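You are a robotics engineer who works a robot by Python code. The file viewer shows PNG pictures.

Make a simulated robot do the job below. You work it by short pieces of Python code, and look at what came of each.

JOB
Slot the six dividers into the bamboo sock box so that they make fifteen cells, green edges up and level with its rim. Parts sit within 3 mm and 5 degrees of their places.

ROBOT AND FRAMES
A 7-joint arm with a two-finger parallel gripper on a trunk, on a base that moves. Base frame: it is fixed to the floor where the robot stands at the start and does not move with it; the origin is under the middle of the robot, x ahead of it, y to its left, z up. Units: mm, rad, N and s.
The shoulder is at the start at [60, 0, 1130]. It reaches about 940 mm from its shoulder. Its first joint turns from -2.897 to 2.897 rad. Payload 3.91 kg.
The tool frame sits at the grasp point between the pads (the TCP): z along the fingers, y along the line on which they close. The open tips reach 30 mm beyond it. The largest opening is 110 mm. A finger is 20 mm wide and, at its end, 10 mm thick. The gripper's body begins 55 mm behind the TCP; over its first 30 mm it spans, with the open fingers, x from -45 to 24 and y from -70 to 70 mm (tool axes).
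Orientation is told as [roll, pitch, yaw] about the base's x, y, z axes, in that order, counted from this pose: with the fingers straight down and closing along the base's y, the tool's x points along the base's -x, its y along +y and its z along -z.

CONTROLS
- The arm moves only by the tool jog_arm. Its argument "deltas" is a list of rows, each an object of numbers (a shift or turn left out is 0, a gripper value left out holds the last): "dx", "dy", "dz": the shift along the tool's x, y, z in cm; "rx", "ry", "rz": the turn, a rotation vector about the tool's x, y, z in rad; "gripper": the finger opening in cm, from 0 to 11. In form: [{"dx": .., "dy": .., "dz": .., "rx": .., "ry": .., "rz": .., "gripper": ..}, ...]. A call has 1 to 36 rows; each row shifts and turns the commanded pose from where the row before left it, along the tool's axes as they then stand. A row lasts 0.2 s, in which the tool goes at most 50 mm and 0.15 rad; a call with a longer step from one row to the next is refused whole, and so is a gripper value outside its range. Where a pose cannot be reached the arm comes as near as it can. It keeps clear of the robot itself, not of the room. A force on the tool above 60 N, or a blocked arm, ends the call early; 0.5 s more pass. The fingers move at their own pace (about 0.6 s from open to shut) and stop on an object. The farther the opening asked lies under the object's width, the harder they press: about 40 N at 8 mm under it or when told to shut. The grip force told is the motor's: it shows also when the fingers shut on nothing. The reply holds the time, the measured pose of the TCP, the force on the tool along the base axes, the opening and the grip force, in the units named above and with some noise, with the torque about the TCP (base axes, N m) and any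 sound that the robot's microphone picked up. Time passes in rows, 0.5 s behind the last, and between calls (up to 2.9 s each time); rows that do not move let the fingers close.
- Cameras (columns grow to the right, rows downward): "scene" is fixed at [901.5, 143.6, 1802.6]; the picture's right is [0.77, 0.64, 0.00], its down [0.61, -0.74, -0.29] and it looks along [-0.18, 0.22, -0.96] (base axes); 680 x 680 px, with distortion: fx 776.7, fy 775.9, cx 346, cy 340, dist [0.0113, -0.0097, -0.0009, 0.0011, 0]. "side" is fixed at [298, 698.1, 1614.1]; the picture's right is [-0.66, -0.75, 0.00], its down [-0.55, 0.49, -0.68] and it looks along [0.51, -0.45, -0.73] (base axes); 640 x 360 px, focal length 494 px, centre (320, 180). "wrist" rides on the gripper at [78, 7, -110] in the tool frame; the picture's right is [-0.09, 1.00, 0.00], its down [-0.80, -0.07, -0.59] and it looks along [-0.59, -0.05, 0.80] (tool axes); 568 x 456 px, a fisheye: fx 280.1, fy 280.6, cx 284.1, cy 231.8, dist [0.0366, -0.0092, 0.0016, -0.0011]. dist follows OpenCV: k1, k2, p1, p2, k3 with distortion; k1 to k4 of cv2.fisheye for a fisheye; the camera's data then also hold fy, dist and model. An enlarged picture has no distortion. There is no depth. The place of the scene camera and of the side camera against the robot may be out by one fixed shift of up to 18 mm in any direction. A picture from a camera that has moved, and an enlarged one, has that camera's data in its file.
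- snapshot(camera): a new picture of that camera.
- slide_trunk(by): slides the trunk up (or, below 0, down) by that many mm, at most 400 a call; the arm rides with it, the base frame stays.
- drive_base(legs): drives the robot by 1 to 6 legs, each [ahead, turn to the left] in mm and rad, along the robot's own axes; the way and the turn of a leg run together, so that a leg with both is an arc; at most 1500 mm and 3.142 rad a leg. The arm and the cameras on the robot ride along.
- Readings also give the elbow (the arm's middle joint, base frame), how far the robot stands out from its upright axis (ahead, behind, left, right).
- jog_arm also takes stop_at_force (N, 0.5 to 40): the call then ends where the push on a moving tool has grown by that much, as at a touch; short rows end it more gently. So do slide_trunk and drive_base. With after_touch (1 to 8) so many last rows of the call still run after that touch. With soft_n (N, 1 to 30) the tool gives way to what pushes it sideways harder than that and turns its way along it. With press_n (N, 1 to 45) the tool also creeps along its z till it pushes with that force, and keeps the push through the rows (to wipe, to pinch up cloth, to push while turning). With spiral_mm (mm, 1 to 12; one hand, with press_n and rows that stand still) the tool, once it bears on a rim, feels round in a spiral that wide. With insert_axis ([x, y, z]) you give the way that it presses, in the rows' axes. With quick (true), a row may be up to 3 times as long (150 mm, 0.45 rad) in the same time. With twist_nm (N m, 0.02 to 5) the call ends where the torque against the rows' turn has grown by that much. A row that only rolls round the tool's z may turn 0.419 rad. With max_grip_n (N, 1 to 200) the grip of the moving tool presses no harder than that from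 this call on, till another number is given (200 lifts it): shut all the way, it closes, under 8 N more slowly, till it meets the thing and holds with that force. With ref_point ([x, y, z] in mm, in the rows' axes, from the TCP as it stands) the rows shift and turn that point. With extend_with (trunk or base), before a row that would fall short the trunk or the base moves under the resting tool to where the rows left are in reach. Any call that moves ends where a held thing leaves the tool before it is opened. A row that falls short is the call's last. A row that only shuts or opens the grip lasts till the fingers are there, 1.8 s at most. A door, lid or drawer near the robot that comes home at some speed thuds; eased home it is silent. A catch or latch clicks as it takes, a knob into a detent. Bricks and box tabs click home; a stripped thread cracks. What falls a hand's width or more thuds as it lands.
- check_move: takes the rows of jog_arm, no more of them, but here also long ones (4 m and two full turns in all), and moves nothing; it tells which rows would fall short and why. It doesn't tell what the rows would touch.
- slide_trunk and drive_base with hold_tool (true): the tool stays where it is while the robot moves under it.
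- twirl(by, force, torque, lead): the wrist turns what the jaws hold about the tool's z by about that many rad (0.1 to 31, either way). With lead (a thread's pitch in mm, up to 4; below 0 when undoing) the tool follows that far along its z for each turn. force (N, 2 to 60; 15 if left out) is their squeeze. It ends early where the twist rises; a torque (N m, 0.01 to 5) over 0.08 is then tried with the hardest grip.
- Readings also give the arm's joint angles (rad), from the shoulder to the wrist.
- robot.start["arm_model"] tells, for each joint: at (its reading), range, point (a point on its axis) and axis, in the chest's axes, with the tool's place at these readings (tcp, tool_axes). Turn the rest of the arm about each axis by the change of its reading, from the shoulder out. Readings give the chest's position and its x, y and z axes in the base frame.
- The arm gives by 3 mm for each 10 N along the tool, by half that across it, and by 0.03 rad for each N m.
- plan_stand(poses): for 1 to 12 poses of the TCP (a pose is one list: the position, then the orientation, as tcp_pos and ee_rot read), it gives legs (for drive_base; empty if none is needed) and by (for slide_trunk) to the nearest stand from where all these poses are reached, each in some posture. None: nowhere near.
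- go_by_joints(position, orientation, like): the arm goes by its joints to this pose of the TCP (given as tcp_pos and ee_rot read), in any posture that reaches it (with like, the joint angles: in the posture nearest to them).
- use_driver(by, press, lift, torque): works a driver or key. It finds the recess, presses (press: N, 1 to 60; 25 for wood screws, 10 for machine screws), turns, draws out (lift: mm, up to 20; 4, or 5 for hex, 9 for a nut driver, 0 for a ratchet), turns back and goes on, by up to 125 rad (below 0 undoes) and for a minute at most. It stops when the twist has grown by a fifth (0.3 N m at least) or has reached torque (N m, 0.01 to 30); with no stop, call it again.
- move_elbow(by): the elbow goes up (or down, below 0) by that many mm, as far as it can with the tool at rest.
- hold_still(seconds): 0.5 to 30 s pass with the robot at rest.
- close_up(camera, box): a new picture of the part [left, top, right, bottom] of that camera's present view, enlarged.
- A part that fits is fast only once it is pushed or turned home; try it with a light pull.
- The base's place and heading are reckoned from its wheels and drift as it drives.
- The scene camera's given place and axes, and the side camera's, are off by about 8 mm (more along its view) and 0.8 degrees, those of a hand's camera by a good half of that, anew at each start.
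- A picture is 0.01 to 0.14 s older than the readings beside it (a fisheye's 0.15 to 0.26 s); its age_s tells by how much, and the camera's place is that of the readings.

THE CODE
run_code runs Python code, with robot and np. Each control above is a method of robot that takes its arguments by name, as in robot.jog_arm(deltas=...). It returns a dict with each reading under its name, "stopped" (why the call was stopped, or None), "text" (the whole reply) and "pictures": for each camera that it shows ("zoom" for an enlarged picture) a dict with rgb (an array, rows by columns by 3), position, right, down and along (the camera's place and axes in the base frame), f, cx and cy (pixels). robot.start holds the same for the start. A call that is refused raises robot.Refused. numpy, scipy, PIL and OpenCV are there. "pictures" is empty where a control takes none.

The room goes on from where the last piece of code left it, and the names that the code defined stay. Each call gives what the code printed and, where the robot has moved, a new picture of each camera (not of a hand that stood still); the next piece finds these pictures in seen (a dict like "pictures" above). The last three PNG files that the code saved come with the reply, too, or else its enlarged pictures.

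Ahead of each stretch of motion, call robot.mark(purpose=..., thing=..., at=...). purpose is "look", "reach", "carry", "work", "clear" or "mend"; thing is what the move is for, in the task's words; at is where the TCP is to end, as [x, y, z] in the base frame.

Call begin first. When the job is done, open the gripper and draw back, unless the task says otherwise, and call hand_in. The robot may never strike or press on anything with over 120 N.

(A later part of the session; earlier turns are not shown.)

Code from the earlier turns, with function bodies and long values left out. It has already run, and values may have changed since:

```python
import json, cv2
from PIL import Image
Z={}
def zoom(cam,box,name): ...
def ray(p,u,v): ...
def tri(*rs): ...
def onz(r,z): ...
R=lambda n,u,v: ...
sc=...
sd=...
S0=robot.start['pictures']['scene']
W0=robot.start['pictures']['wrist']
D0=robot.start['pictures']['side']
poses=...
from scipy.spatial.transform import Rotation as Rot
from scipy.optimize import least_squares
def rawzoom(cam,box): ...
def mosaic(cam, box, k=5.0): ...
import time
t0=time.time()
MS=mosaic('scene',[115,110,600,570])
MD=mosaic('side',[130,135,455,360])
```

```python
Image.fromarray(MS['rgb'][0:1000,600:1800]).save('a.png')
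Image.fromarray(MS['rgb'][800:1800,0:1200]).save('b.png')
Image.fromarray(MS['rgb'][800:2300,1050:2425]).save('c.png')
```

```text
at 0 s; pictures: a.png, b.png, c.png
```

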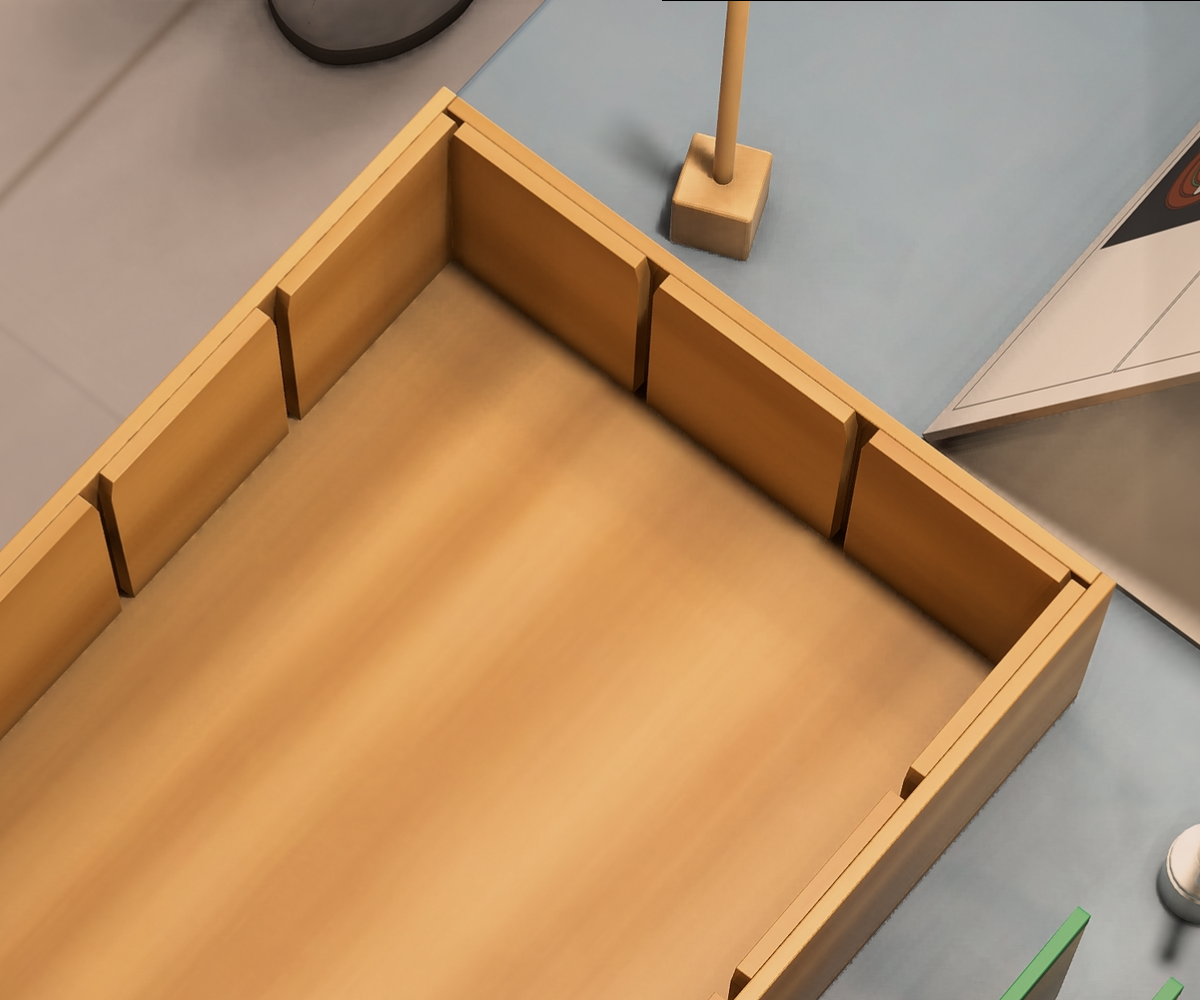

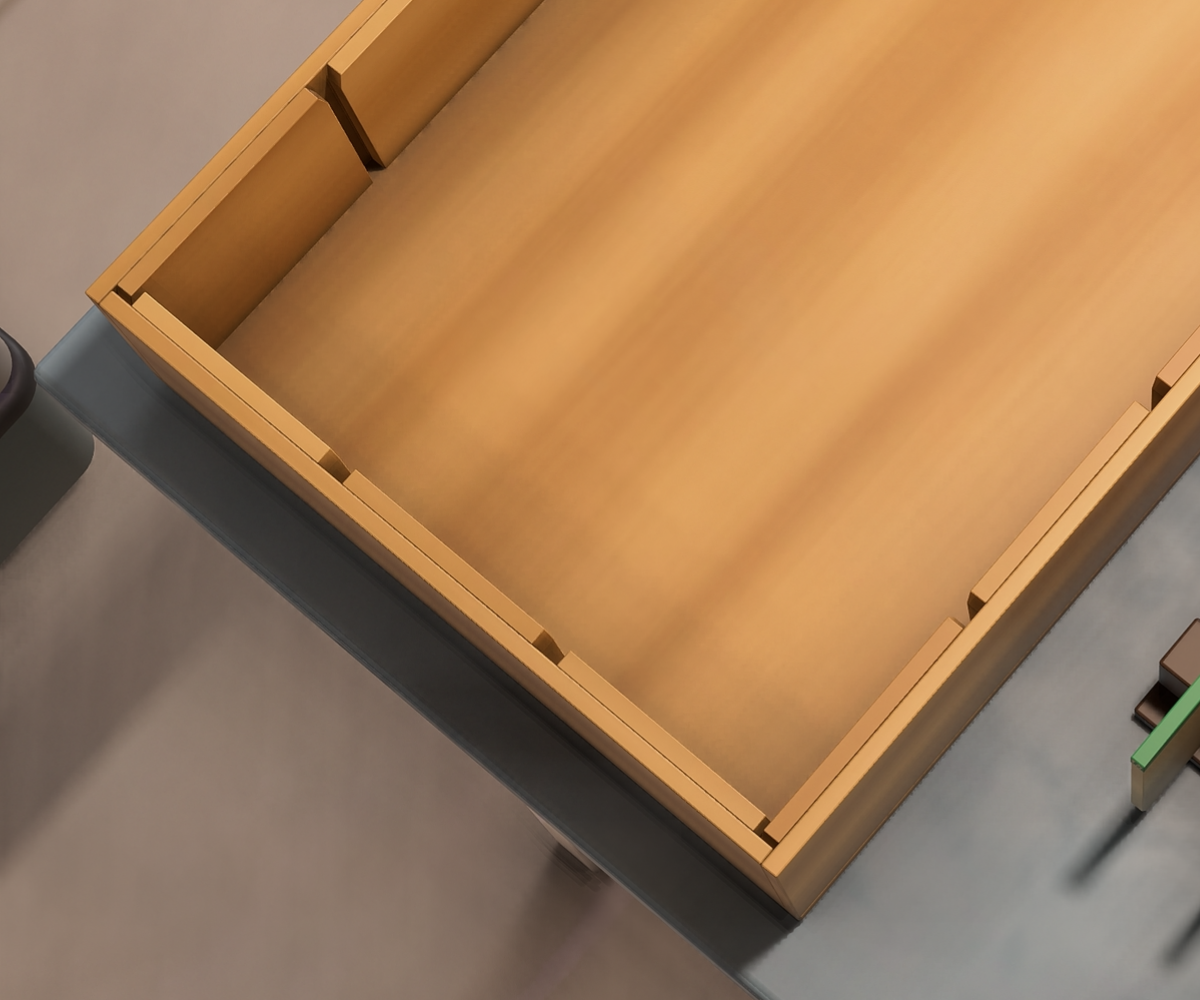

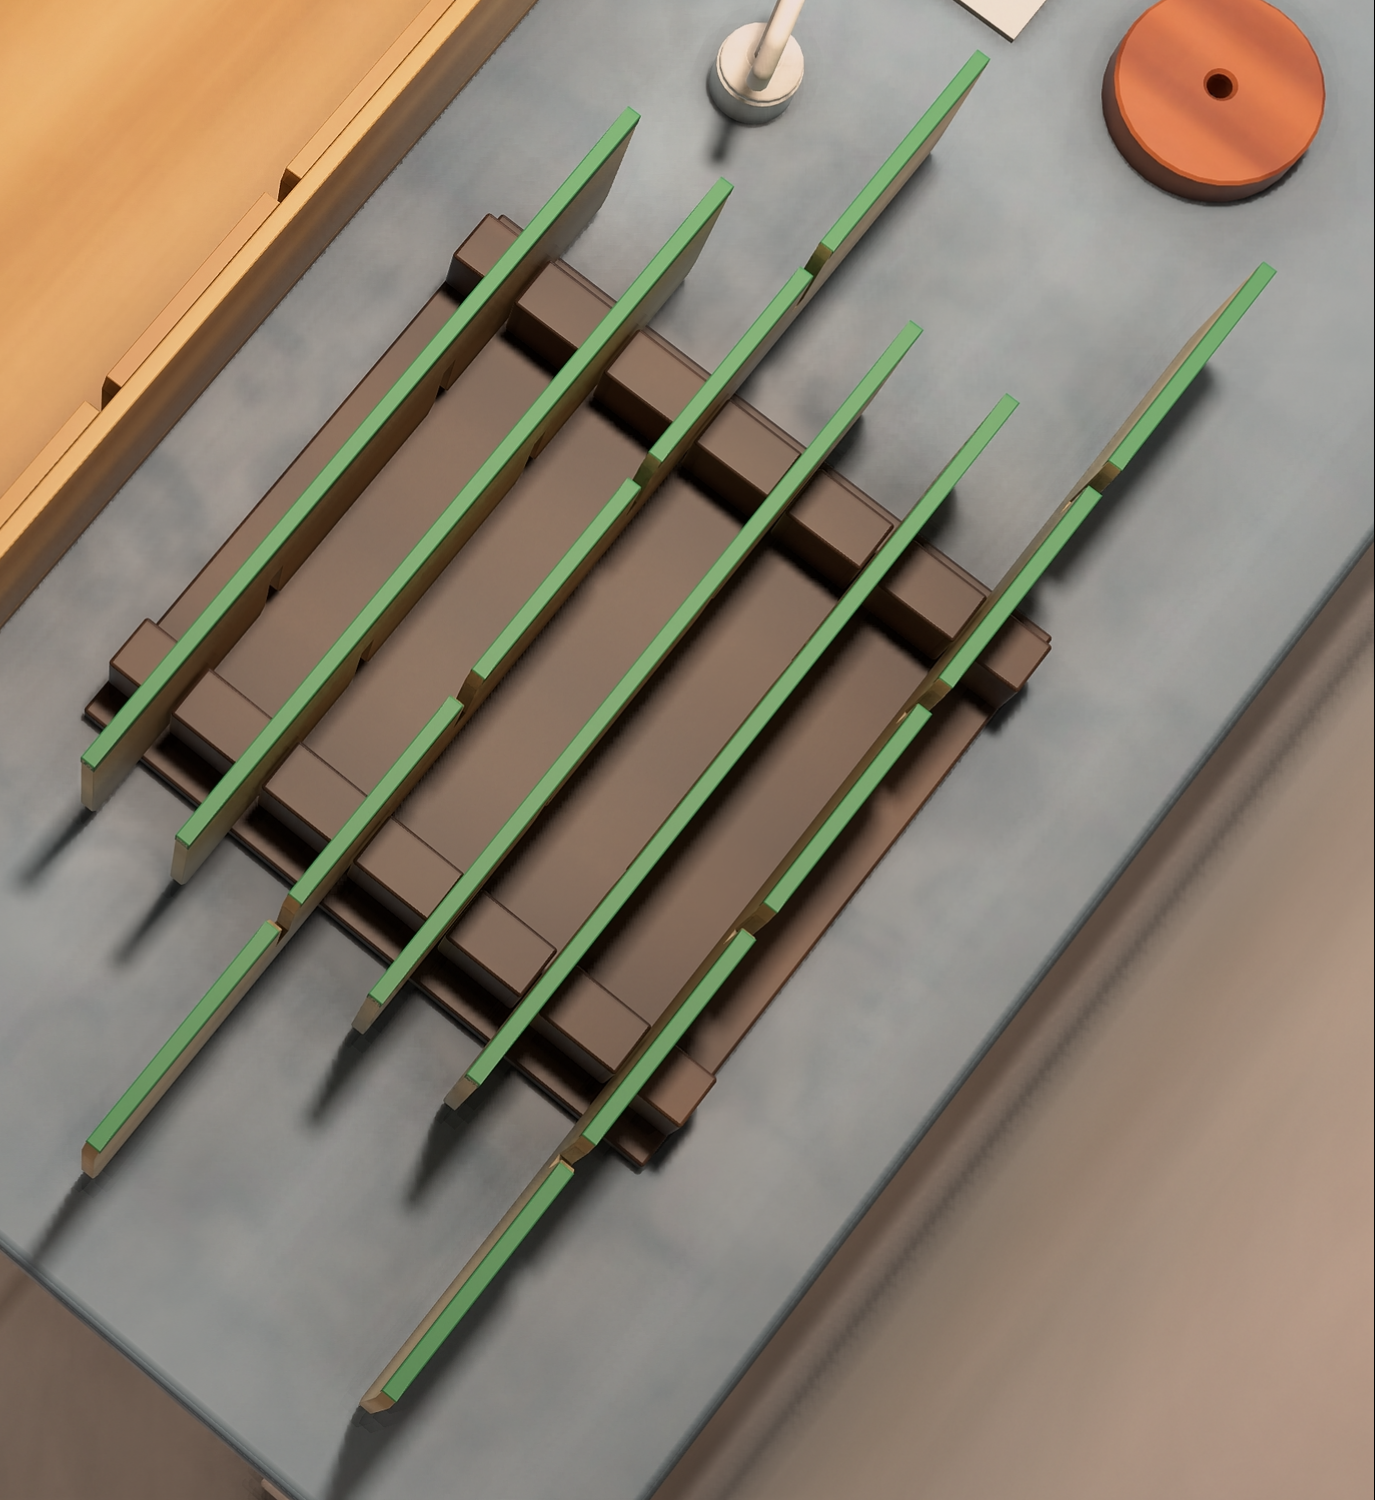

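```python
def camR(p): 
    M=np.array([p['right'],p['down'],p['along']],float).T
    U,_,Vt=np.linalg.svd(M); return U@Vt
def proj(p,X,corr=None):
    X=np.atleast_2d(X); Rm=camR(p); o=np.array(p['position'],float)
    if corr is not None:
        Rm=Rm@Rot.from_rotvec(corr[3:6]).as_matrix(); o=o+corr[:3]
    c=(X-o)@Rm
    if p.get('model')=='fisheye':
        r=np.hypot(c[:,0],c[:,1]); th=np.arctan2(r,c[:,2]); k=p['dist']
        td=th*(1+k[0]*th**2+k[1]*th**4+k[2]*th**6+k[3]*th**8); s=td/np.maximum(r,1e-9)
        return np.c_[p['f']*c[:,0]*s+p['cx'],p['fy']*c[:,1]*s+p['cy']]
    return np.c_[p['f']*c[:,0]/c[:,2]+p['cx'],p['f']*c[:,1]/c[:,2]+p['cy']]
names=['W2','L2','t','g','px','py','m','s','H','Ho']
G0=dict(W2=115,L2=186,t=5,g=5,px=36,py=72,m=4.5,s=3,H=65,Ho=70)
obs=[]
def add(c,off,*l):
    for e,uv in l: obs.append((c,compile(e,'e','eval'),np.array(uv,float)+off,e))
a=np.array([600,0]);b=np.array([0,800]);o0=np.zeros(2)
add(0,a,('-W2,L2,0',(446,86)),('W2,L2,0',(1116,582)),('W2,L2,-Ho',(1076,700)),('-Wi,Li,-H',(453,261)),
('-px-m,Li,0',(635,269)),('-px+m,Li,0',(659,286)),('-px-m,Lb,0',(646,257)),('-px+m,Lb,0',(669,274)),
('px-m,Li,0',(843,423)),('px+m,Li,0',(867,441)),('px-m,Lb,0',(854,410)),('px+m,Lb,0',(879,429)),
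('-Wi,1.5*py+m,0',(289,296)),('-Wi,1.5*py-m,0',(269,317)),('-Wb,1.5*py+m,0',(278,286)),('-Wb,1.5*py-m,0',(257,307)),('-Wi,1.5*py+s,-H',(300,418)),('-Wi,1.5*py-s,-H',(288,432)),
('-Wi,.5*py+m,0',(112,481)),('-Wi,.5*py-m,0',(91,504)),('-Wb,.5*py+m,0',(100,472)),('-Wb,.5*py-m,0',(79,494)),('-Wi,.5*py+s,-H',(134,595)),('-Wi,.5*py-s,-H',(121,610)),
('Wi,1.5*py+m,0',(911,766)),('Wb,1.5*py+m,0',(924,776)),('Wi,1.5*py-m,0',(891,790)),('Wb,1.5*py-m,0',(904,800)))
add(0,b,('-W2,-L2,0',(85,292)),('W2,-L2,0',(777,877)),('W2,-L2,-Ho',(802,918)),
('-Wi,-1.5*py+m,0',(340,74)),('-Wb,-1.5*py+m,0',(328,64)),('-Wi,-1.5*py-m,0',(318,97)),('-Wb,-1.5*py-m,0',(305,87)),('-Wi,-1.5*py+s,-H',(386,168)),('-Wi,-1.5*py-s,-H',(372,183)),
('-px-m,-Li,0',(330,449)),('-px-m,-Lb,0',(318,462)),('-px+m,-Li,0',(355,470)),('-px+m,-Lb,0',(343,483)),
('px-m,-Li,0',(545,630)),('px-m,-Lb,0',(533,644)),('px+m,-Li,0',(571,652)),('px+m,-Lb,0',(558,665)),
('Wi,-1.5*py+m,0',(972,591)),('Wb,-1.5*py+m,0',(986,602)),('Wi,-1.5*py-m,0',(950,617)),('Wb,-1.5*py-m,0',(964,628)),
('Wi,-.5*py+m,0',(1157,375)),('Wb,-.5*py+m,0',(1171,386)),('Wi,-.5*py-m,0',(1136,401)),('Wb,-.5*py-m,0',(1149,411)))
add(1,o0,('W2,-L2,0',(1109,306)),('-W2,-L2,0',(1543,678)),('W2,L2,0',(305,834)),('Wi,-Li,-H',(1101,438)),('-W2,-L2,-Ho',(1509,783)),('W2,L2,-Ho',(343,938)),
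('px+m,-Li,0',(1223,429)),('px-m,-Li,0',(1237,442)),('px+m,-Lb,0',(1231,424)),('px-m,-Lb,0',(1246,436)),('px-s,-Li,-H',(1219,535)),
('-px+m,-Li,0',(1356,544)),('-px-m,-Li,0',(1372,558)),('-px+m,-Lb,0',(1364,538)),('-px-m,-Lb,0',(1380,552)),('-px+s,-Li,-H',(1337,646)),('-px-s,-Li,-H',(1346,655)),
('Wi,-1.5*py-m,0',(981,412)),('Wi,-1.5*py+m,0',(966,421)),('Wb,-1.5*py-m,0',(974,406)),('Wb,-1.5*py+m,0',(959,415)),('Wi,-1.5*py-s,-H',(979,517)),('Wi,-1.5*py+s,-H',(970,524)),
('Wi,-.5*py-m,0',(841,505)),('Wi,-.5*py+m,0',(824,515)),('Wb,-.5*py-m,0',(834,498)),('Wb,-.5*py+m,0',(817,509)),('Wi,-.5*py-s,-H',(843,611)),('Wi,-.5*py+s,-H',(833,619)),
('Wi,.5*py-m,0',(688,606)),('Wi,.5*py+m,0',(669,618)),('Wb,.5*py-m,0',(681,599)),('Wb,.5*py+m,0',(662,611)),('Wi,.5*py-s,-H',(697,710)),('Wi,.5*py+s,-H',(687,719)),
('Wi,1.5*py-m,0',(523,715)),('Wi,1.5*py+m,0',(504,728)),('Wb,1.5*py-m,0',(516,708)),('Wb,1.5*py+m,0',(497,720)),('Wi,1.5*py-s,-H',(541,817)),('Wi,1.5*py+s,-H',(529,826)))
# divider top corners: (-x,+y),(+x,+y),(-x,-y),(+x,-y)
c=np.array([1050,800])
dS=[[(630,106),(641,116),(81,760),(93,770)],[(723,177),(734,186),(176,835),(188,844)],[(979,50),(990,59),(85,1141),(97,1151)],[(912,320),(923,329),(369,993),(381,1003)],[(1008,393),(1019,402),(467,1074),(480,1084)],[(1265,262),(1277,271),(383,1393),(395,1403)]]
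dD=[[(427,626),(420,618),(890,334),(884,328)],[(384,573),(377,566),(844,291),(838,285)],[(176,623),(169,616),(928,174),(922,169)],[(303,474),(296,467),(757,210),(751,205)],[(264,428),(258,421),(715,173),(709,167)],[(64,472),(58,465),(801,64),(795,59)]]
def env(g):
    e=dict(zip(names,g)); e['Wb']=e['W2']-e['t'];e['Lb']=e['L2']-e['t'];e['Wi']=e['Wb']-e['g'];e['Li']=e['Lb']-e['g'];return e
def Rz(a): return Rot.from_euler('z',a).as_matrix()
def unpack(x): return x[0:6],x[6:12],x[12:16],x[16:26],x[26:30],x[30:48].reshape(6,3)
def divc(dg,d,i):
    T,Ls,Ll,z=dg; L=Ll if i in(2,5) else Ls
    P=np.array([[-T/2,L/2,0],[T/2,L/2,0],[-T/2,-L/2,0],[T/2,-L/2,0]])
    return P@Rz(d[2]).T+[d[0],d[1],z]
def res(x):
    cs,cd,bp,g,dg,dv=unpack(x); e=env(g); r=[]
    P=np.array([eval(o[1],e) for o in obs],float)@Rz(bp[3]).T+bp[:3]
    ci=np.array([o[0] for o in obs]); uv=np.array([o[2] for o in obs])
    r.append((proj(MS,P[ci==0],cs)-uv[ci==0]).ravel()); r.append((proj(MD,P[ci==1],cd)-uv[ci==1]).ravel())
    for i in range(6):
        P=divc(dg,dv[i],i); r.append((proj(MS,P,cs)-dS[i]-c).ravel()); r.append((proj(MD,P,cd)-dD[i]).ravel())
    for k in (cs,cd): r.append(k[:3]/10); r.append(k[3:]/0.01)
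    return np.concatenate(r)
x0=np.r_[np.zeros(12),627,392,860,0,[G0[n] for n in names],5,220,360,860,np.ravel([[791+30*i,392,0] for i in range(6)])]
s=least_squares(res,x0,loss='soft_l1',x_scale='jac');X1=s.x
cs,cd,bp,g,dg,dv=unpack(X1)
np.set_printoptions(precision=4)
print(cs,cd,bp,dict(zip(names,g.round(2))),dg,dv,sep='\n');r=res(X1);print(r.std(),np.abs(r).max())
print(np.sqrt(np.diag(np.linalg.inv(s.jac.T@s.jac)))[:30])
```

```text
[ 5.2625  3.4539 -7.935  -0.002   0.0092  0.0119]
[-5.2627 -3.4539  7.937   0.0071 -0.0006 -0.0073]
[637.3256 394.898  865.3198  -0.0168]
{'W2': np.float64(114.88), 'L2': np.float64(186.12), 't': np.float64(4.85), 'g': np.float64(4.39), 'px': np.float64(35.74), 'py': np.float64(71.43), 'm': np.float64(4.15), 's': np.float64(2.69), 'H': np.float64(68.44), 'Ho': np.float64(75.49)}
[  3.7555 218.4409 357.79   863.5116]
[[801.2011 391.7263  -0.0165]
 [830.8481 391.4592  -0.0181]
 [860.451  390.8358  -0.0182]
 [890.2879 390.4273  -0.018 ]
 [920.0245 389.9153  -0.0174]
 [949.9865 389.1675  -0.017 ]]
1.0212277310627036 8.082875341349336
[10.7322  9.6899 10.3496  0.0012  0.0028  0.0086 10.7323  9.6899 10.3497  0.0016  0.0061  0.0066  8.5864  7.7538 19.4561  0.0089  2.251   3.6451
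  0.1557  0.1229  0.703   1.3979  0.0925  0.1195  1.389   1.6629  0.1274  4.2801  7.011  19.5005]
at 0 s; pictures: none, as the robot has not moved
```

```python
zoom('side',[540,110,640,210],'d_fing')
zoom('wrist',[340,150,500,290],'w_fing')
im=np.hstack([cv2.resize(MD['rgb'][440:740,40:340],None,fx=2.5,fy=2.5,interpolation=cv2.INTER_CUBIC),cv2.resize(MD['rgb'][460:760,360:660],None,fx=2.5,fy=2.5,interpolation=cv2.INTER_CUBIC)])
Image.fromarray(im).save('a.png')
```

```text
d_fing {'position': array([ 298. ,  698.1, 1614.1]), 'right': array([-0.6611, -0.7503,  0.    ]), 'down': array([-0.551 ,  0.4855, -0.6787]), 'along': array([ 0.5093, -0.4487, -0.7344]), 'f': 1780.4, 'cx': -512.0, 'cy': 252.0, 'age_s': 0.093, 'rgb': (360, 640, 3)}
w_fing {'position': array([ 333. ,  -20.6, 1166.7]), 'right': array([ 0.09  ,  0.9959, -0.0004]), 'down': array([ 0.8014, -0.0722,  0.5938]), 'along': array([ 0.5914, -0.0537, -0.8046]), 'f': 732.1, 'cx': -148.3, 'cy': 324.5, 'age_s': 0.204, 'rgb': (568, 568, 3)}
at 0 s; pictures: d_fing.png, w_fing.png, a.png
```

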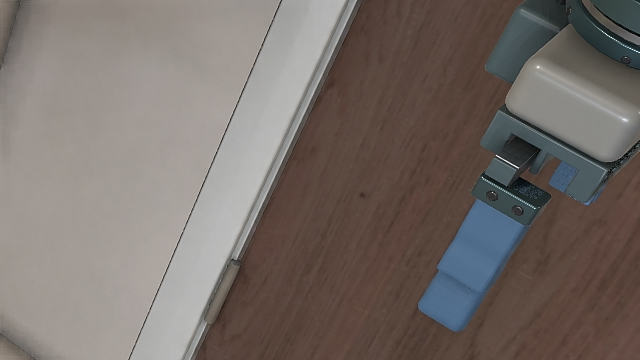

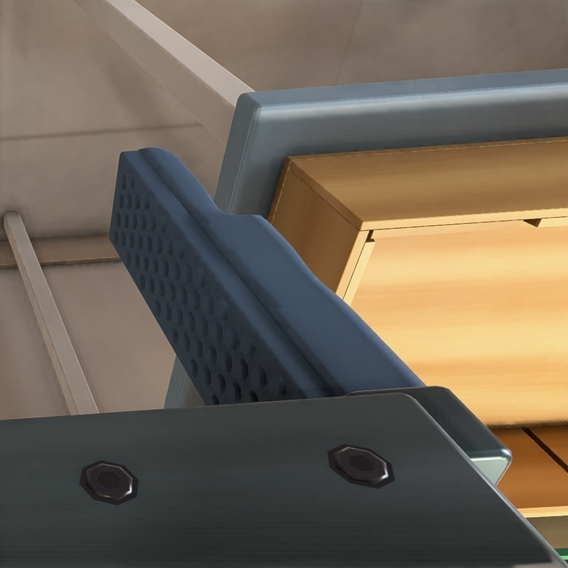

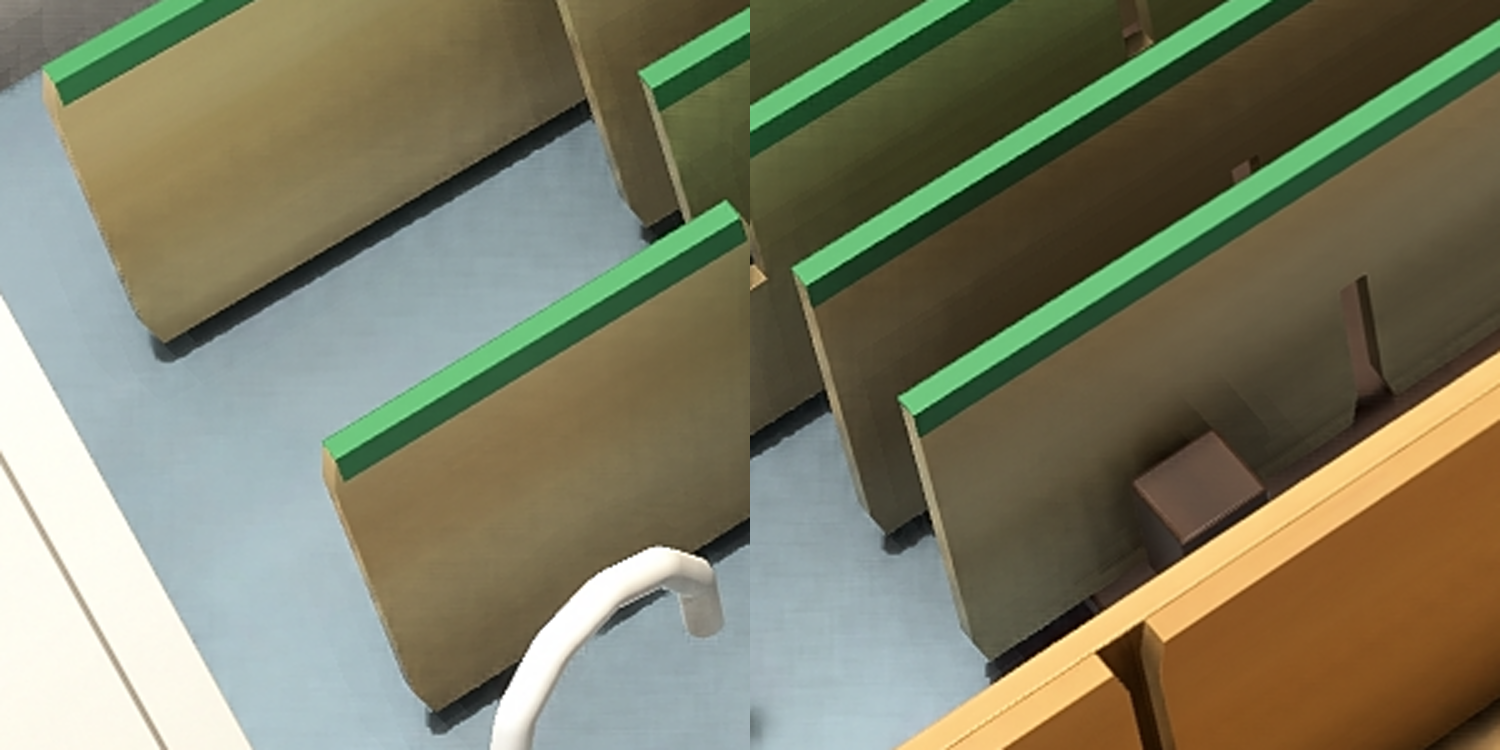

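```python
R0=np.diag([-1.,1,-1])
def toolR(rpy): return Rot.from_euler('xyz',rpy).as_matrix()@R0
st=robot.start; Rt=toolR(st['ee_rot']); pt=np.array(st['tcp_pos'])
print('cam in tool',Rt.T@(W0['position']-pt), Rt.T@camR(W0))
for uv in [(121,152),(139,149),(160,148),(180,160),(222,212),(262,216),(300,262),(338,298),(420,385),(290,397),(108,235),(205,404)]:
    o,d=ray(Z['w_fing'],*uv); o=Rt.T@(o-pt); d=Rt.T@d
    print(uv,'x=10:',(o+d*(10-o[0])/d[0]).round(1),'y=55:',(o+d*(55.15-o[1])/d[1]).round(1))
p=Z['d_fing']
for q in [(10,65,30),(-10,65,30),(10,55,30),(-10,55,30)]:
    print(q,proj(p,pt+Rt@q,cd))
zoom('wrist',[100,150,260,290],'w_fing2')
zoom('wrist',[410,150,568,320],'w_box')
zoom('side',[575,165,625,215],'d_fing2')
```

```text
cam in tool [  78.1105    6.4104 -110.4156] [[-0.09   -0.8008 -0.5922]
 [ 0.9959 -0.0716 -0.0545]
 [ 0.0013 -0.5947  0.804 ]]
(121, 152) x=10: [10.  57.7 36.9] y=55: [13.4 55.2 29.6]
(139, 149) x=10: [10.  61.7 37.7] y=55: [18.1 55.2 20.2]
(160, 148) x=10: [10.  66.  37.3] y=55: [22.4 55.2 10.5]
(180, 160) x=10: [10.  67.8 30.8] y=55: [24.1 55.2  1.6]
(222, 212) x=10: [10.  67.3  8.2] y=55: [ 23.6  55.2 -15.5]
(262, 216) x=10: [10.  73.3  5.6] y=55: [ 28.5  55.2 -25.8]
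(300, 262) x=10: [10.  72.5 -9.8] y=55: [ 27.9  55.2 -36.1]
(338, 298) x=10: [ 10.   73.1 -20.1] y=55: [ 28.3  55.2 -44.3]
(420, 385) x=10: [ 10.   73.1 -39.7] y=55: [ 28.3  55.2 -58.7]
(290, 397) x=10: [ 10.   56.6 -40.4] y=55: [ 12.   55.2 -42.4]
(108, 235) x=10: [10.  45.6  3.2] y=55: [-6.5 55.2 30.7]
(205, 404) x=10: [ 10.   45.8 -40.7] y=55: [ -6.1  55.2 -24.2]
(10, 65, 30) [[441.3232 330.4191]]
(-10, 65, 30) [[399.6804 304.7672]]
(10, 55, 30) [[452.8399 319.2583]]
(-10, 55, 30) [[411.2843 293.8944]]
w_fing2 {'position': array([ 333. ,  -20.6, 1166.7]), 'right': array([ 0.09  ,  0.9959, -0.0004]), 'down': array([ 0.8014, -0.0722,  0.5938]), 'along': array([ 0.5914, -0.0537, -0.8046]), 'f': 816.6, 'cx': 638.4, 'cy': 326.3, 'age_s': 0.204, 'rgb': (568, 568, 3)}
w_box {'position': array([ 333. ,  -20.6, 1166.7]), 'right': array([ 0.09  ,  0.9959, -0.0004]), 'down': array([ 0.8014, -0.0722,  0.5938]), 'along': array([ 0.5914, -0.0537, -0.8046]), 'f': 508.8, 'cx': -243.9, 'cy': 273.8, 'age_s': 0.204, 'rgb': (568, 568, 3)}
d_fing2 {'position': array([ 298. ,  698.1, 1614.1]), 'right': array([-0.6611, -0.7503,  0.    ]), 'down': array([-0.551 ,  0.4855, -0.6787]), 'along': array([ 0.5093, -0.4487, -0.7344]), 'f': 3560.7, 'cx': -1664.0, 'cy': 108.0, 'age_s': 0.093, 'rgb': (360, 640, 3)}
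at 0 s; pictures: w_fing2.png, w_box.png, d_fing2.png
```

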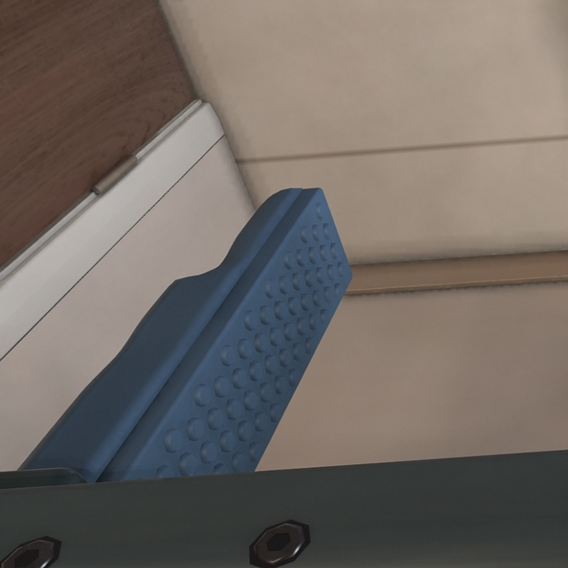

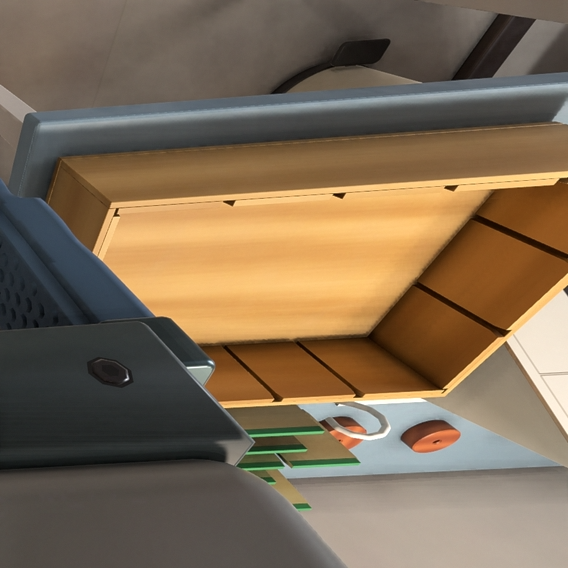

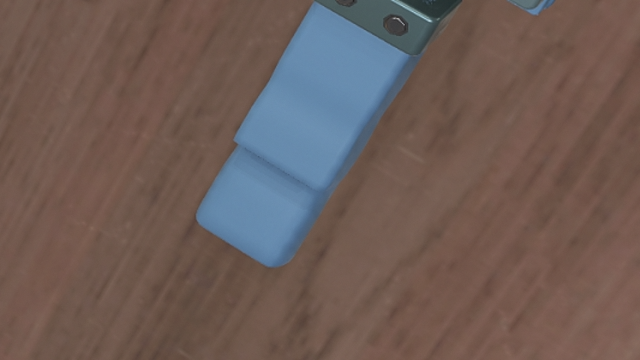

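```python
from scipy.spatial.transform import Slerp
from scipy.interpolate import CubicSpline, PchipInterpolator
ST=dict(p=np.array(st['tcp_pos'],float),R=toolR([0,0,0]),g=110.,last=st)
LOG=[]
def rows_from(poses,p0=None,Rm0=None):
    p=ST['p'] if p0 is None else p0; Rm=ST['R'] if Rm0 is None else Rm0; rows=[]
    for q,Q,gr in poses:
        d=Rm.T@(np.array(q)-p)/10; w=Rot.from_matrix(Rm.T@Q).as_rotvec()
        row=dict(dx=d[0],dy=d[1],dz=d[2],rx=w[0],ry=w[1],rz=w[2])
        if gr is not None: row['gripper']=gr/10
        rows.append({k:float(v) for k,v in row.items()}); p=np.array(q,float);Rm=Q
    return rows
def ease(n):
    t=np.arange(1,n+1)/n; return 0.5-0.5*np.cos(np.pi*t)
def brief(r):
    print({k:r.get(k) for k in ['stopped','t','tcp_pos','ee_rot','contact_force','moment','opening','grip_force']})
    LOG.append({k:v for k,v in r.items() if k!='pictures'}); ST['last']=r
def jog(poses,**kw):
    r=robot.jog_arm(deltas=rows_from(poses),**kw)
    if r['stopped'] is None: ST['p']=np.array(poses[-1][0],float);ST['R']=poses[-1][1]
    else: ST['p']=np.array(r['tcp_pos'],float);ST['R']=toolR(r['ee_rot']); print(r['text'])
    brief(r); return r
yawR=lambda a: toolR([0,0,a])
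a0=np.arctan2(-26.9,351);r0=352;a1=np.arctan2(430,100);r1=np.hypot(430,100)
swing=[(np.array([60+(r0+(r1-r0)*s)*np.cos(a0+(a1-a0)*s),(r0+(r1-r0)*s)*np.sin(a0+(a1-a0)*s),1056.2-16*s]),yawR((np.pi/2-0.018)*s),110-(110-15)*s) for s in ease(20)]
print(robot.check_move(deltas=rows_from(swing))['text'])
def sim(legs):
    x=y=h=0
    for d,a in legs:
        for i in range(100):
            h+=a/200;x+=d/100*np.cos(h);y+=d/100*np.sin(h);h+=a/200
        print(round(x),round(y),round(h,3))
legs=[[150,-0.33],[220,0],[195,0.33]];sim(legs)
# card's top corner
def rayc(p,u,v,corr):
    q=dict(p);Rm=camR(p)@Rot.from_rotvec(corr[3:]).as_matrix();q.update(position=p['position']+corr[:3],right=Rm[:,0],down=Rm[:,1],along=Rm[:,2]);return ray(q,u,v)
print('card top',tri(rayc(S0,555,167,cs),rayc(D0,123,220,cd)))
print('table corner',tri(rayc(S0,122,342,cs),rayc(D0,449,296,cd)))
```

```text
every row is in reach
147 -25 -0.33
355 -96 -0.33
547 -128 0.0
card top (array([ 824.567 ,  613.1837, 1050.0009]), [np.float64(0.7031029911889907), np.float64(0.7031029911887917)])
table corner (array([491.3539, 193.185 , 791.5936]), [np.float64(0.16644579688317995), np.float64(0.1664457968832662)])
at 0 s; pictures: scene, wrist, side
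```

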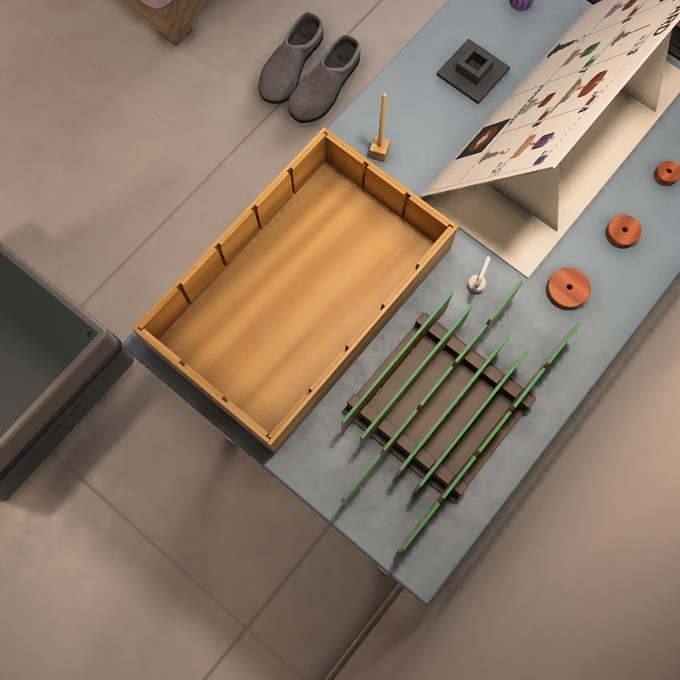

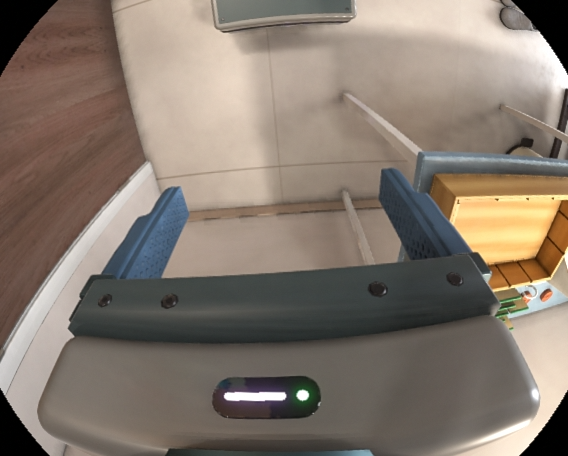

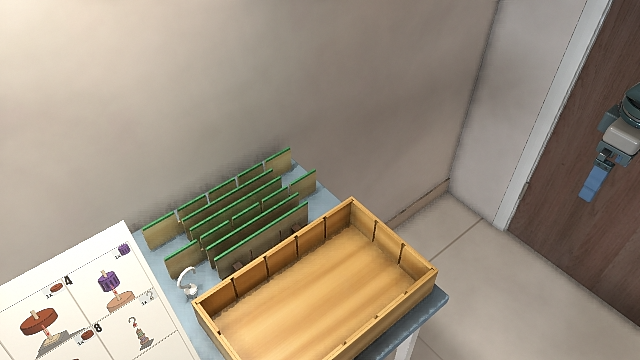

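```python
robot.mark(purpose='reach',thing='first long divider',at=[707,302,1040])
r=jog(swing); print(r['joint angles'],r['elbow'],r['stands out'])
P1=r
r=robot.drive_base(legs=legs); print(r['text']); P2=r
```

```text
{'stopped': None, 't': 4.7, 'tcp_pos': [159.5, 431.9, 1041.2], 'ee_rot': [-0.003, -0.001, 1.558], 'contact_force': [-0.4, -0.6, -0.3], 'moment': [0.01, 0.0, -0.02], 'opening': 14.8, 'grip_force': 0.1}
[-0.866, 0.421, 0.579, 2.007, -0.321, 0.801, 0.073] [166.0, 152.9, 1464.1] [250.0, 250.0, 479.0, 258.0]
t: 9.0
tcp_pos: [718.8, 289.6, 1040.3]
ee_rot: [-0.001, 0.002, 1.53]
contact_force: [-0.2, -0.4, 0.5]
moment: [0.03, -0.01, 0.0]
opening: 14.8
grip_force: 0.1
joint angles: [-0.867, 0.422, 0.576, 2.007, -0.319, 0.801, 0.079]
elbow: [716.7, 12.8, 1465.1]
trunk travel left (down, up): [-575.0, 35.0]
robot x, y, heading: [549.8, -135.5, -0.02]
stands out: [256.0, 256.0, 479.0, 258.0]
chest position: [549.3, -138.3, 1129.4]
chest axes: [[0.9998, -0.0215, 0.0002], [0.0215, 0.9998, -0.0002], [-0.0002, 0.0002, 1.0]]
at 9 s; pictures: scene, wrist, side
```

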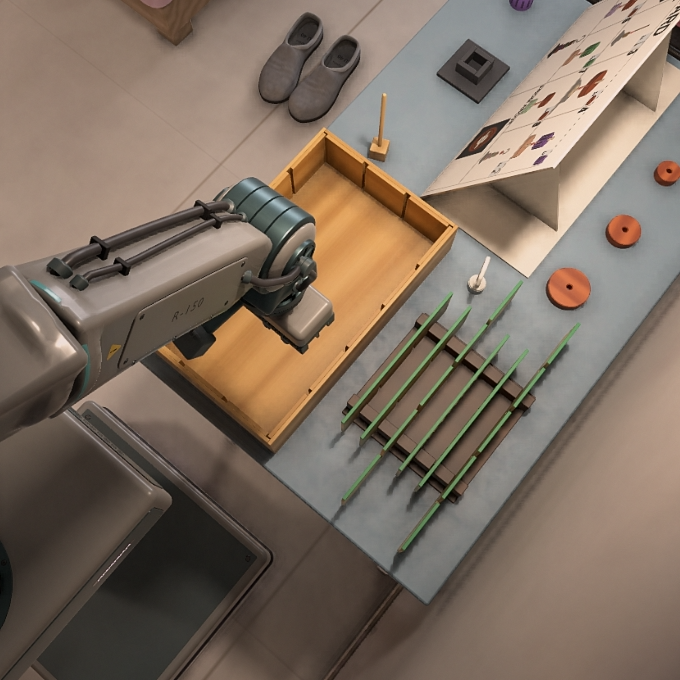

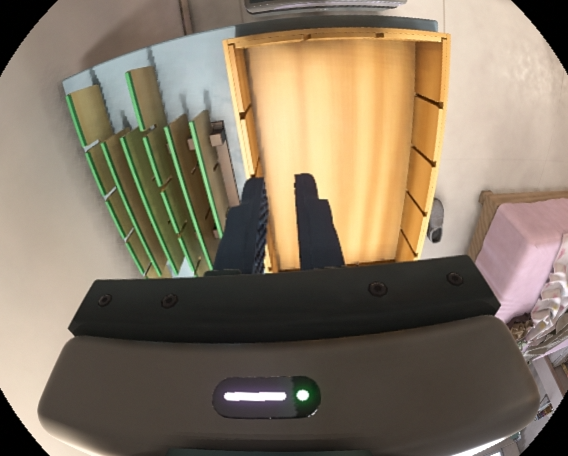

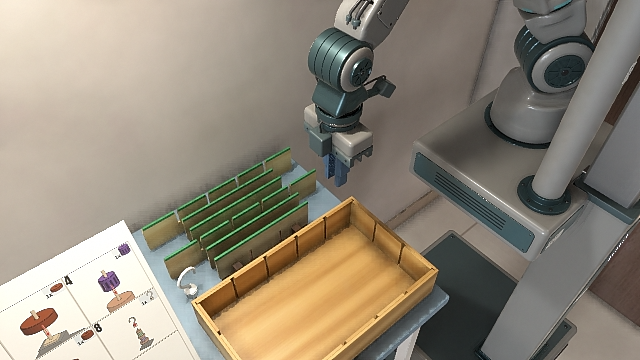

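```python
zoom('wrist',[200,10,470,280],'w1_box')
zoom('wrist',[55,55,235,235],'w1_rack')
zoom('side',[290,130,397,190],'d1_fing')
```

```text
w1_box {'position': array([ 708. ,  210.4, 1149.6]), 'right': array([-0.9916,  0.1298, -0.0014]), 'down': array([0.1037, 0.7987, 0.5927]), 'along': array([ 0.078 ,  0.5876, -0.8054]), 'f': 404.5, 'cx': 157.7, 'cy': 486.5, 'age_s': 0.191, 'rgb': (568, 568, 3)}
w1_rack {'position': array([ 708. ,  210.4, 1149.6]), 'right': array([-0.9916,  0.1298, -0.0014]), 'down': array([0.1037, 0.7987, 0.5927]), 'along': array([ 0.078 ,  0.5876, -0.8054]), 'f': 531.5, 'cx': 661.9, 'cy': 535.0, 'age_s': 0.191, 'rgb': (568, 568, 3)}
d1_fing {'position': array([ 298. ,  698.2, 1614.1]), 'right': array([-0.6611, -0.7503,  0.    ]), 'down': array([-0.551 ,  0.4855, -0.6787]), 'along': array([ 0.5093, -0.4487, -0.7344]), 'f': 2958.0, 'cx': 179.4, 'cy': 299.6, 'age_s': 0.081, 'rgb': (360, 640, 3)}
at 9 s; pictures: w1_box.png, w1_rack.png, d1_fing.png
```

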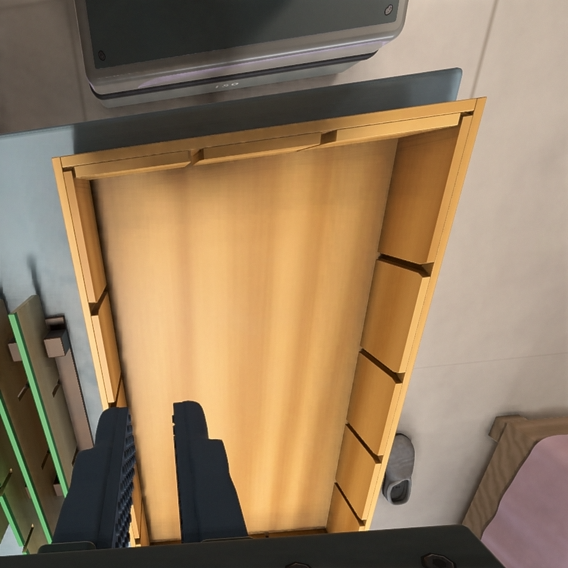

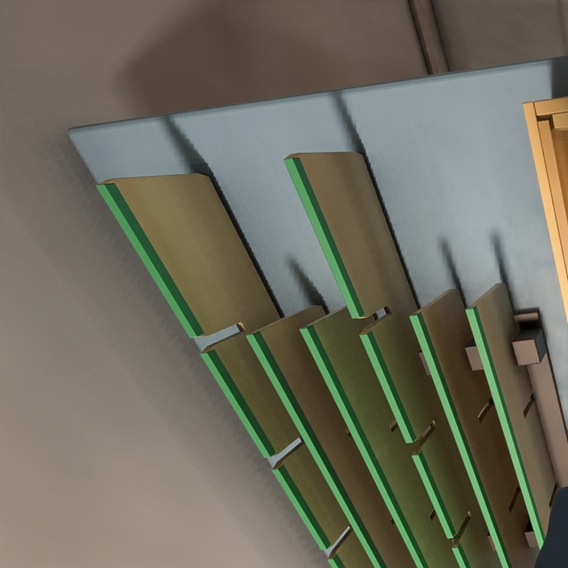

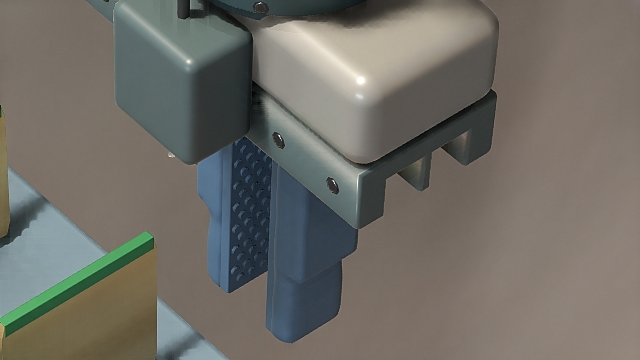

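```python
zoom('wrist',[215,5,345,135],'w1_a')
zoom('wrist',[345,15,475,145],'w1_b')
zoom('wrist',[225,160,335,270],'w1_f')
```

```text
w1_a {'position': array([ 708. ,  210.4, 1149.6]), 'right': array([-0.9916,  0.1298, -0.0014]), 'down': array([0.1037, 0.7987, 0.5927]), 'along': array([ 0.078 ,  0.5876, -0.8054]), 'f': 831.1, 'cx': 300.1, 'cy': 865.1, 'age_s': 0.191, 'rgb': (568, 568, 3)}
w1_b {'position': array([ 708. ,  210.4, 1149.6]), 'right': array([-0.9916,  0.1298, -0.0014]), 'down': array([0.1037, 0.7987, 0.5927]), 'along': array([ 0.078 ,  0.5876, -0.8054]), 'f': 667.4, 'cx': -137.5, 'cy': 783.4, 'age_s': 0.191, 'rgb': (568, 568, 3)}
w1_f {'position': array([ 708. ,  210.4, 1149.6]), 'right': array([-0.9916,  0.1298, -0.0014]), 'down': array([0.1037, 0.7987, 0.5927]), 'along': array([ 0.078 ,  0.5876, -0.8054]), 'f': 1400.8, 'cx': 305.3, 'cy': 371.9, 'age_s': 0.191, 'rgb': (568, 568, 3)}
at 9 s; pictures: w1_a.png, w1_b.png, w1_f.png
```

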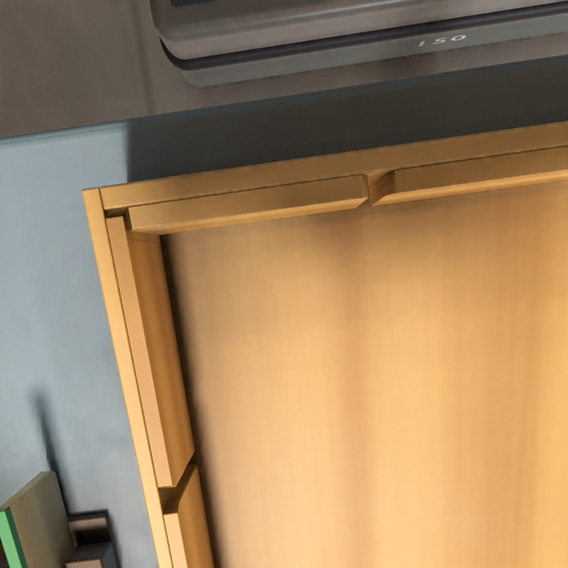

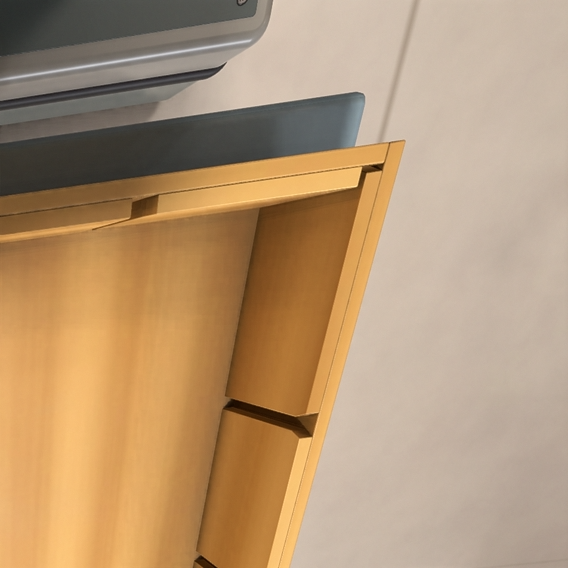

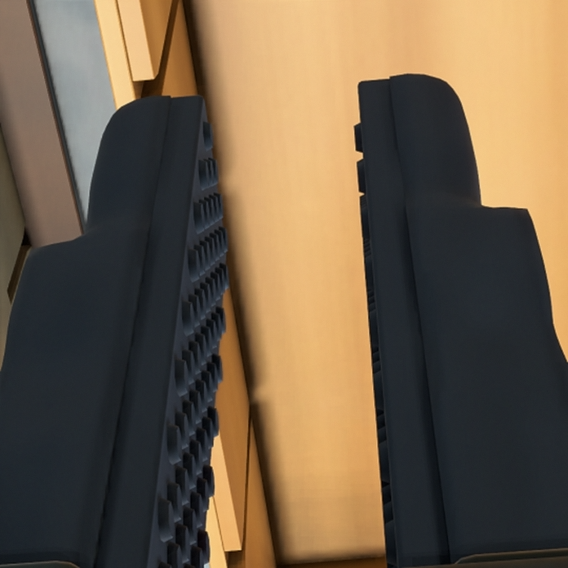

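```python
def camintool(r,p):
    Rt=toolR(r['ee_rot']); return Rt.T@(p['position']-np.array(r['tcp_pos'])), Rt.T@camR(p)
for r,p in [(st,W0),(P1,P1['pictures'].get('wrist')),(P2,Z['w1_a'])]:
    if p is None: continue
    a_,b_=camintool(r,p); print(a_,Rot.from_matrix(b_).as_rotvec())
r=robot.snapshot(camera='wrist'); print(r['text'], r.keys())
am=st['arm_model']
def fk(q,chest_p=np.zeros(3),chest_R=np.eye(3)):
    Rm=np.eye(3);t=np.zeros(3)
    for qi,q0,pt_,ax in zip(q,am['at'],am['point'],am['axis']):
        ax=np.array(ax)/np.linalg.norm(ax);Ri=Rot.from_rotvec(ax*(qi-q0)).as_matrix();pt_=np.array(pt_)
        t=t+Rm@(pt_-Ri@pt_);Rm=Rm@Ri
    return chest_p+chest_R@(Rm@am['tcp']+t), chest_R@Rm@np.array(am['tool_axes']).T
def fkr(r): return fk(r['joint angles'],np.array(r['chest position']),np.array(r['chest axes']).T)
for r in (st,P1,P2):
    for tr in (0,1):
        ca=np.array(r['chest axes']); p_,R_=fk(r['joint angles'],np.array(r['chest position']),ca if tr else ca.T)
        print(tr,p_,Rot.from_matrix(R_@R0.T).as_euler('xyz'),r['tcp_pos'],r['ee_rot'])
```

```text
[  78.1105    6.4104 -110.4156] [-0.4805 -0.5279  1.5984]
[  79.793     7.4517 -109.1481] [-0.4812 -0.5265  1.5981]
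taken dict_keys(['stopped', 'text', 'taken', 'pictures'])
0 [ 410.3802  -27.5285 1056.6104] [-0.      0.0003  0.0001] [411.0, -26.9, 1056.2] [0.001, 0.001, 0.0]
1 [ 410.3802  -27.5141 1056.605 ] [0.0002 0.0003 0.0001] [411.0, -26.9, 1056.2] [0.001, 0.001, 0.0]
0 [ 160.049   430.1411 1040.2568] [-0.0032 -0.0006  1.5582] [159.5, 431.9, 1041.2] [-0.003, -0.001, 1.558]
1 [ 160.049   430.1942 1040.515 ] [-0.0032 -0.0012  1.5582] [159.5, 431.9, 1041.2] [-0.003, -0.001, 1.558]
0 [ 719.1597  288.1797 1040.0903] [-0.0023  0.0009  1.5275] [718.8, 289.6, 1040.3] [-0.001, 0.002, 1.53]
1 [ 700.6324  295.1224 1040.1981] [-0.0019  0.0006  1.5705] [718.8, 289.6, 1040.3] [-0.001, 0.002, 1.53]
at 9 s; pictures: none, as the robot has not moved
```

```python
A=[]
for i in range(4):
    r=robot.hold_still(seconds=0.5); p=robot.snapshot(camera='wrist')['pictures']['wrist']
    print(r['tcp_pos'],r['ee_rot'],r['joint angles'],r['chest position'],p['position'],Rot.from_matrix(camR(p)).as_rotvec(),r['contact_force'],r['moment'])
    A.append((r,p))
```

```text
[719.1, 289.7, 1040.2] [-0.001, 0.002, 1.53] [-0.867, 0.422, 0.576, 2.007, -0.319, 0.801, 0.079] [549.6, -138.3, 1129.4] [ 708.3  210.4 1149.6] [0.191  2.9397 0.965 ] [-0.2, 0.3, -0.1] [0.03, -0.04, 0.0]
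[719.0, 289.8, 1040.2] [-0.001, 0.002, 1.53] [-0.867, 0.422, 0.576, 2.007, -0.319, 0.801, 0.079] [549.6, -138.3, 1129.4] [ 708.1  210.5 1149.6] [0.1904 2.9398 0.965 ] [0.4, 0.2, -0.1] [0.05, 0.01, -0.01]
[718.9, 289.8, 1040.2] [-0.001, 0.002, 1.53] [-0.867, 0.422, 0.576, 2.007, -0.319, 0.801, 0.079] [549.6, -138.3, 1129.4] [ 708.1  210.5 1149.6] [0.1901 2.9399 0.9651] [0.9, 0.5, 1.1] [0.01, 0.0, 0.0]
[718.9, 289.8, 1040.2] [-0.001, 0.002, 1.53] [-0.867, 0.422, 0.576, 2.007, -0.319, 0.801, 0.079] [549.6, -138.3, 1129.4] [ 708.1  210.5 1149.6] [0.1901 2.9399 0.965 ] [0.0, 1.4, -0.7] [0.01, 0.01, -0.04]
at 11 s; pictures: scene, wrist, side
```

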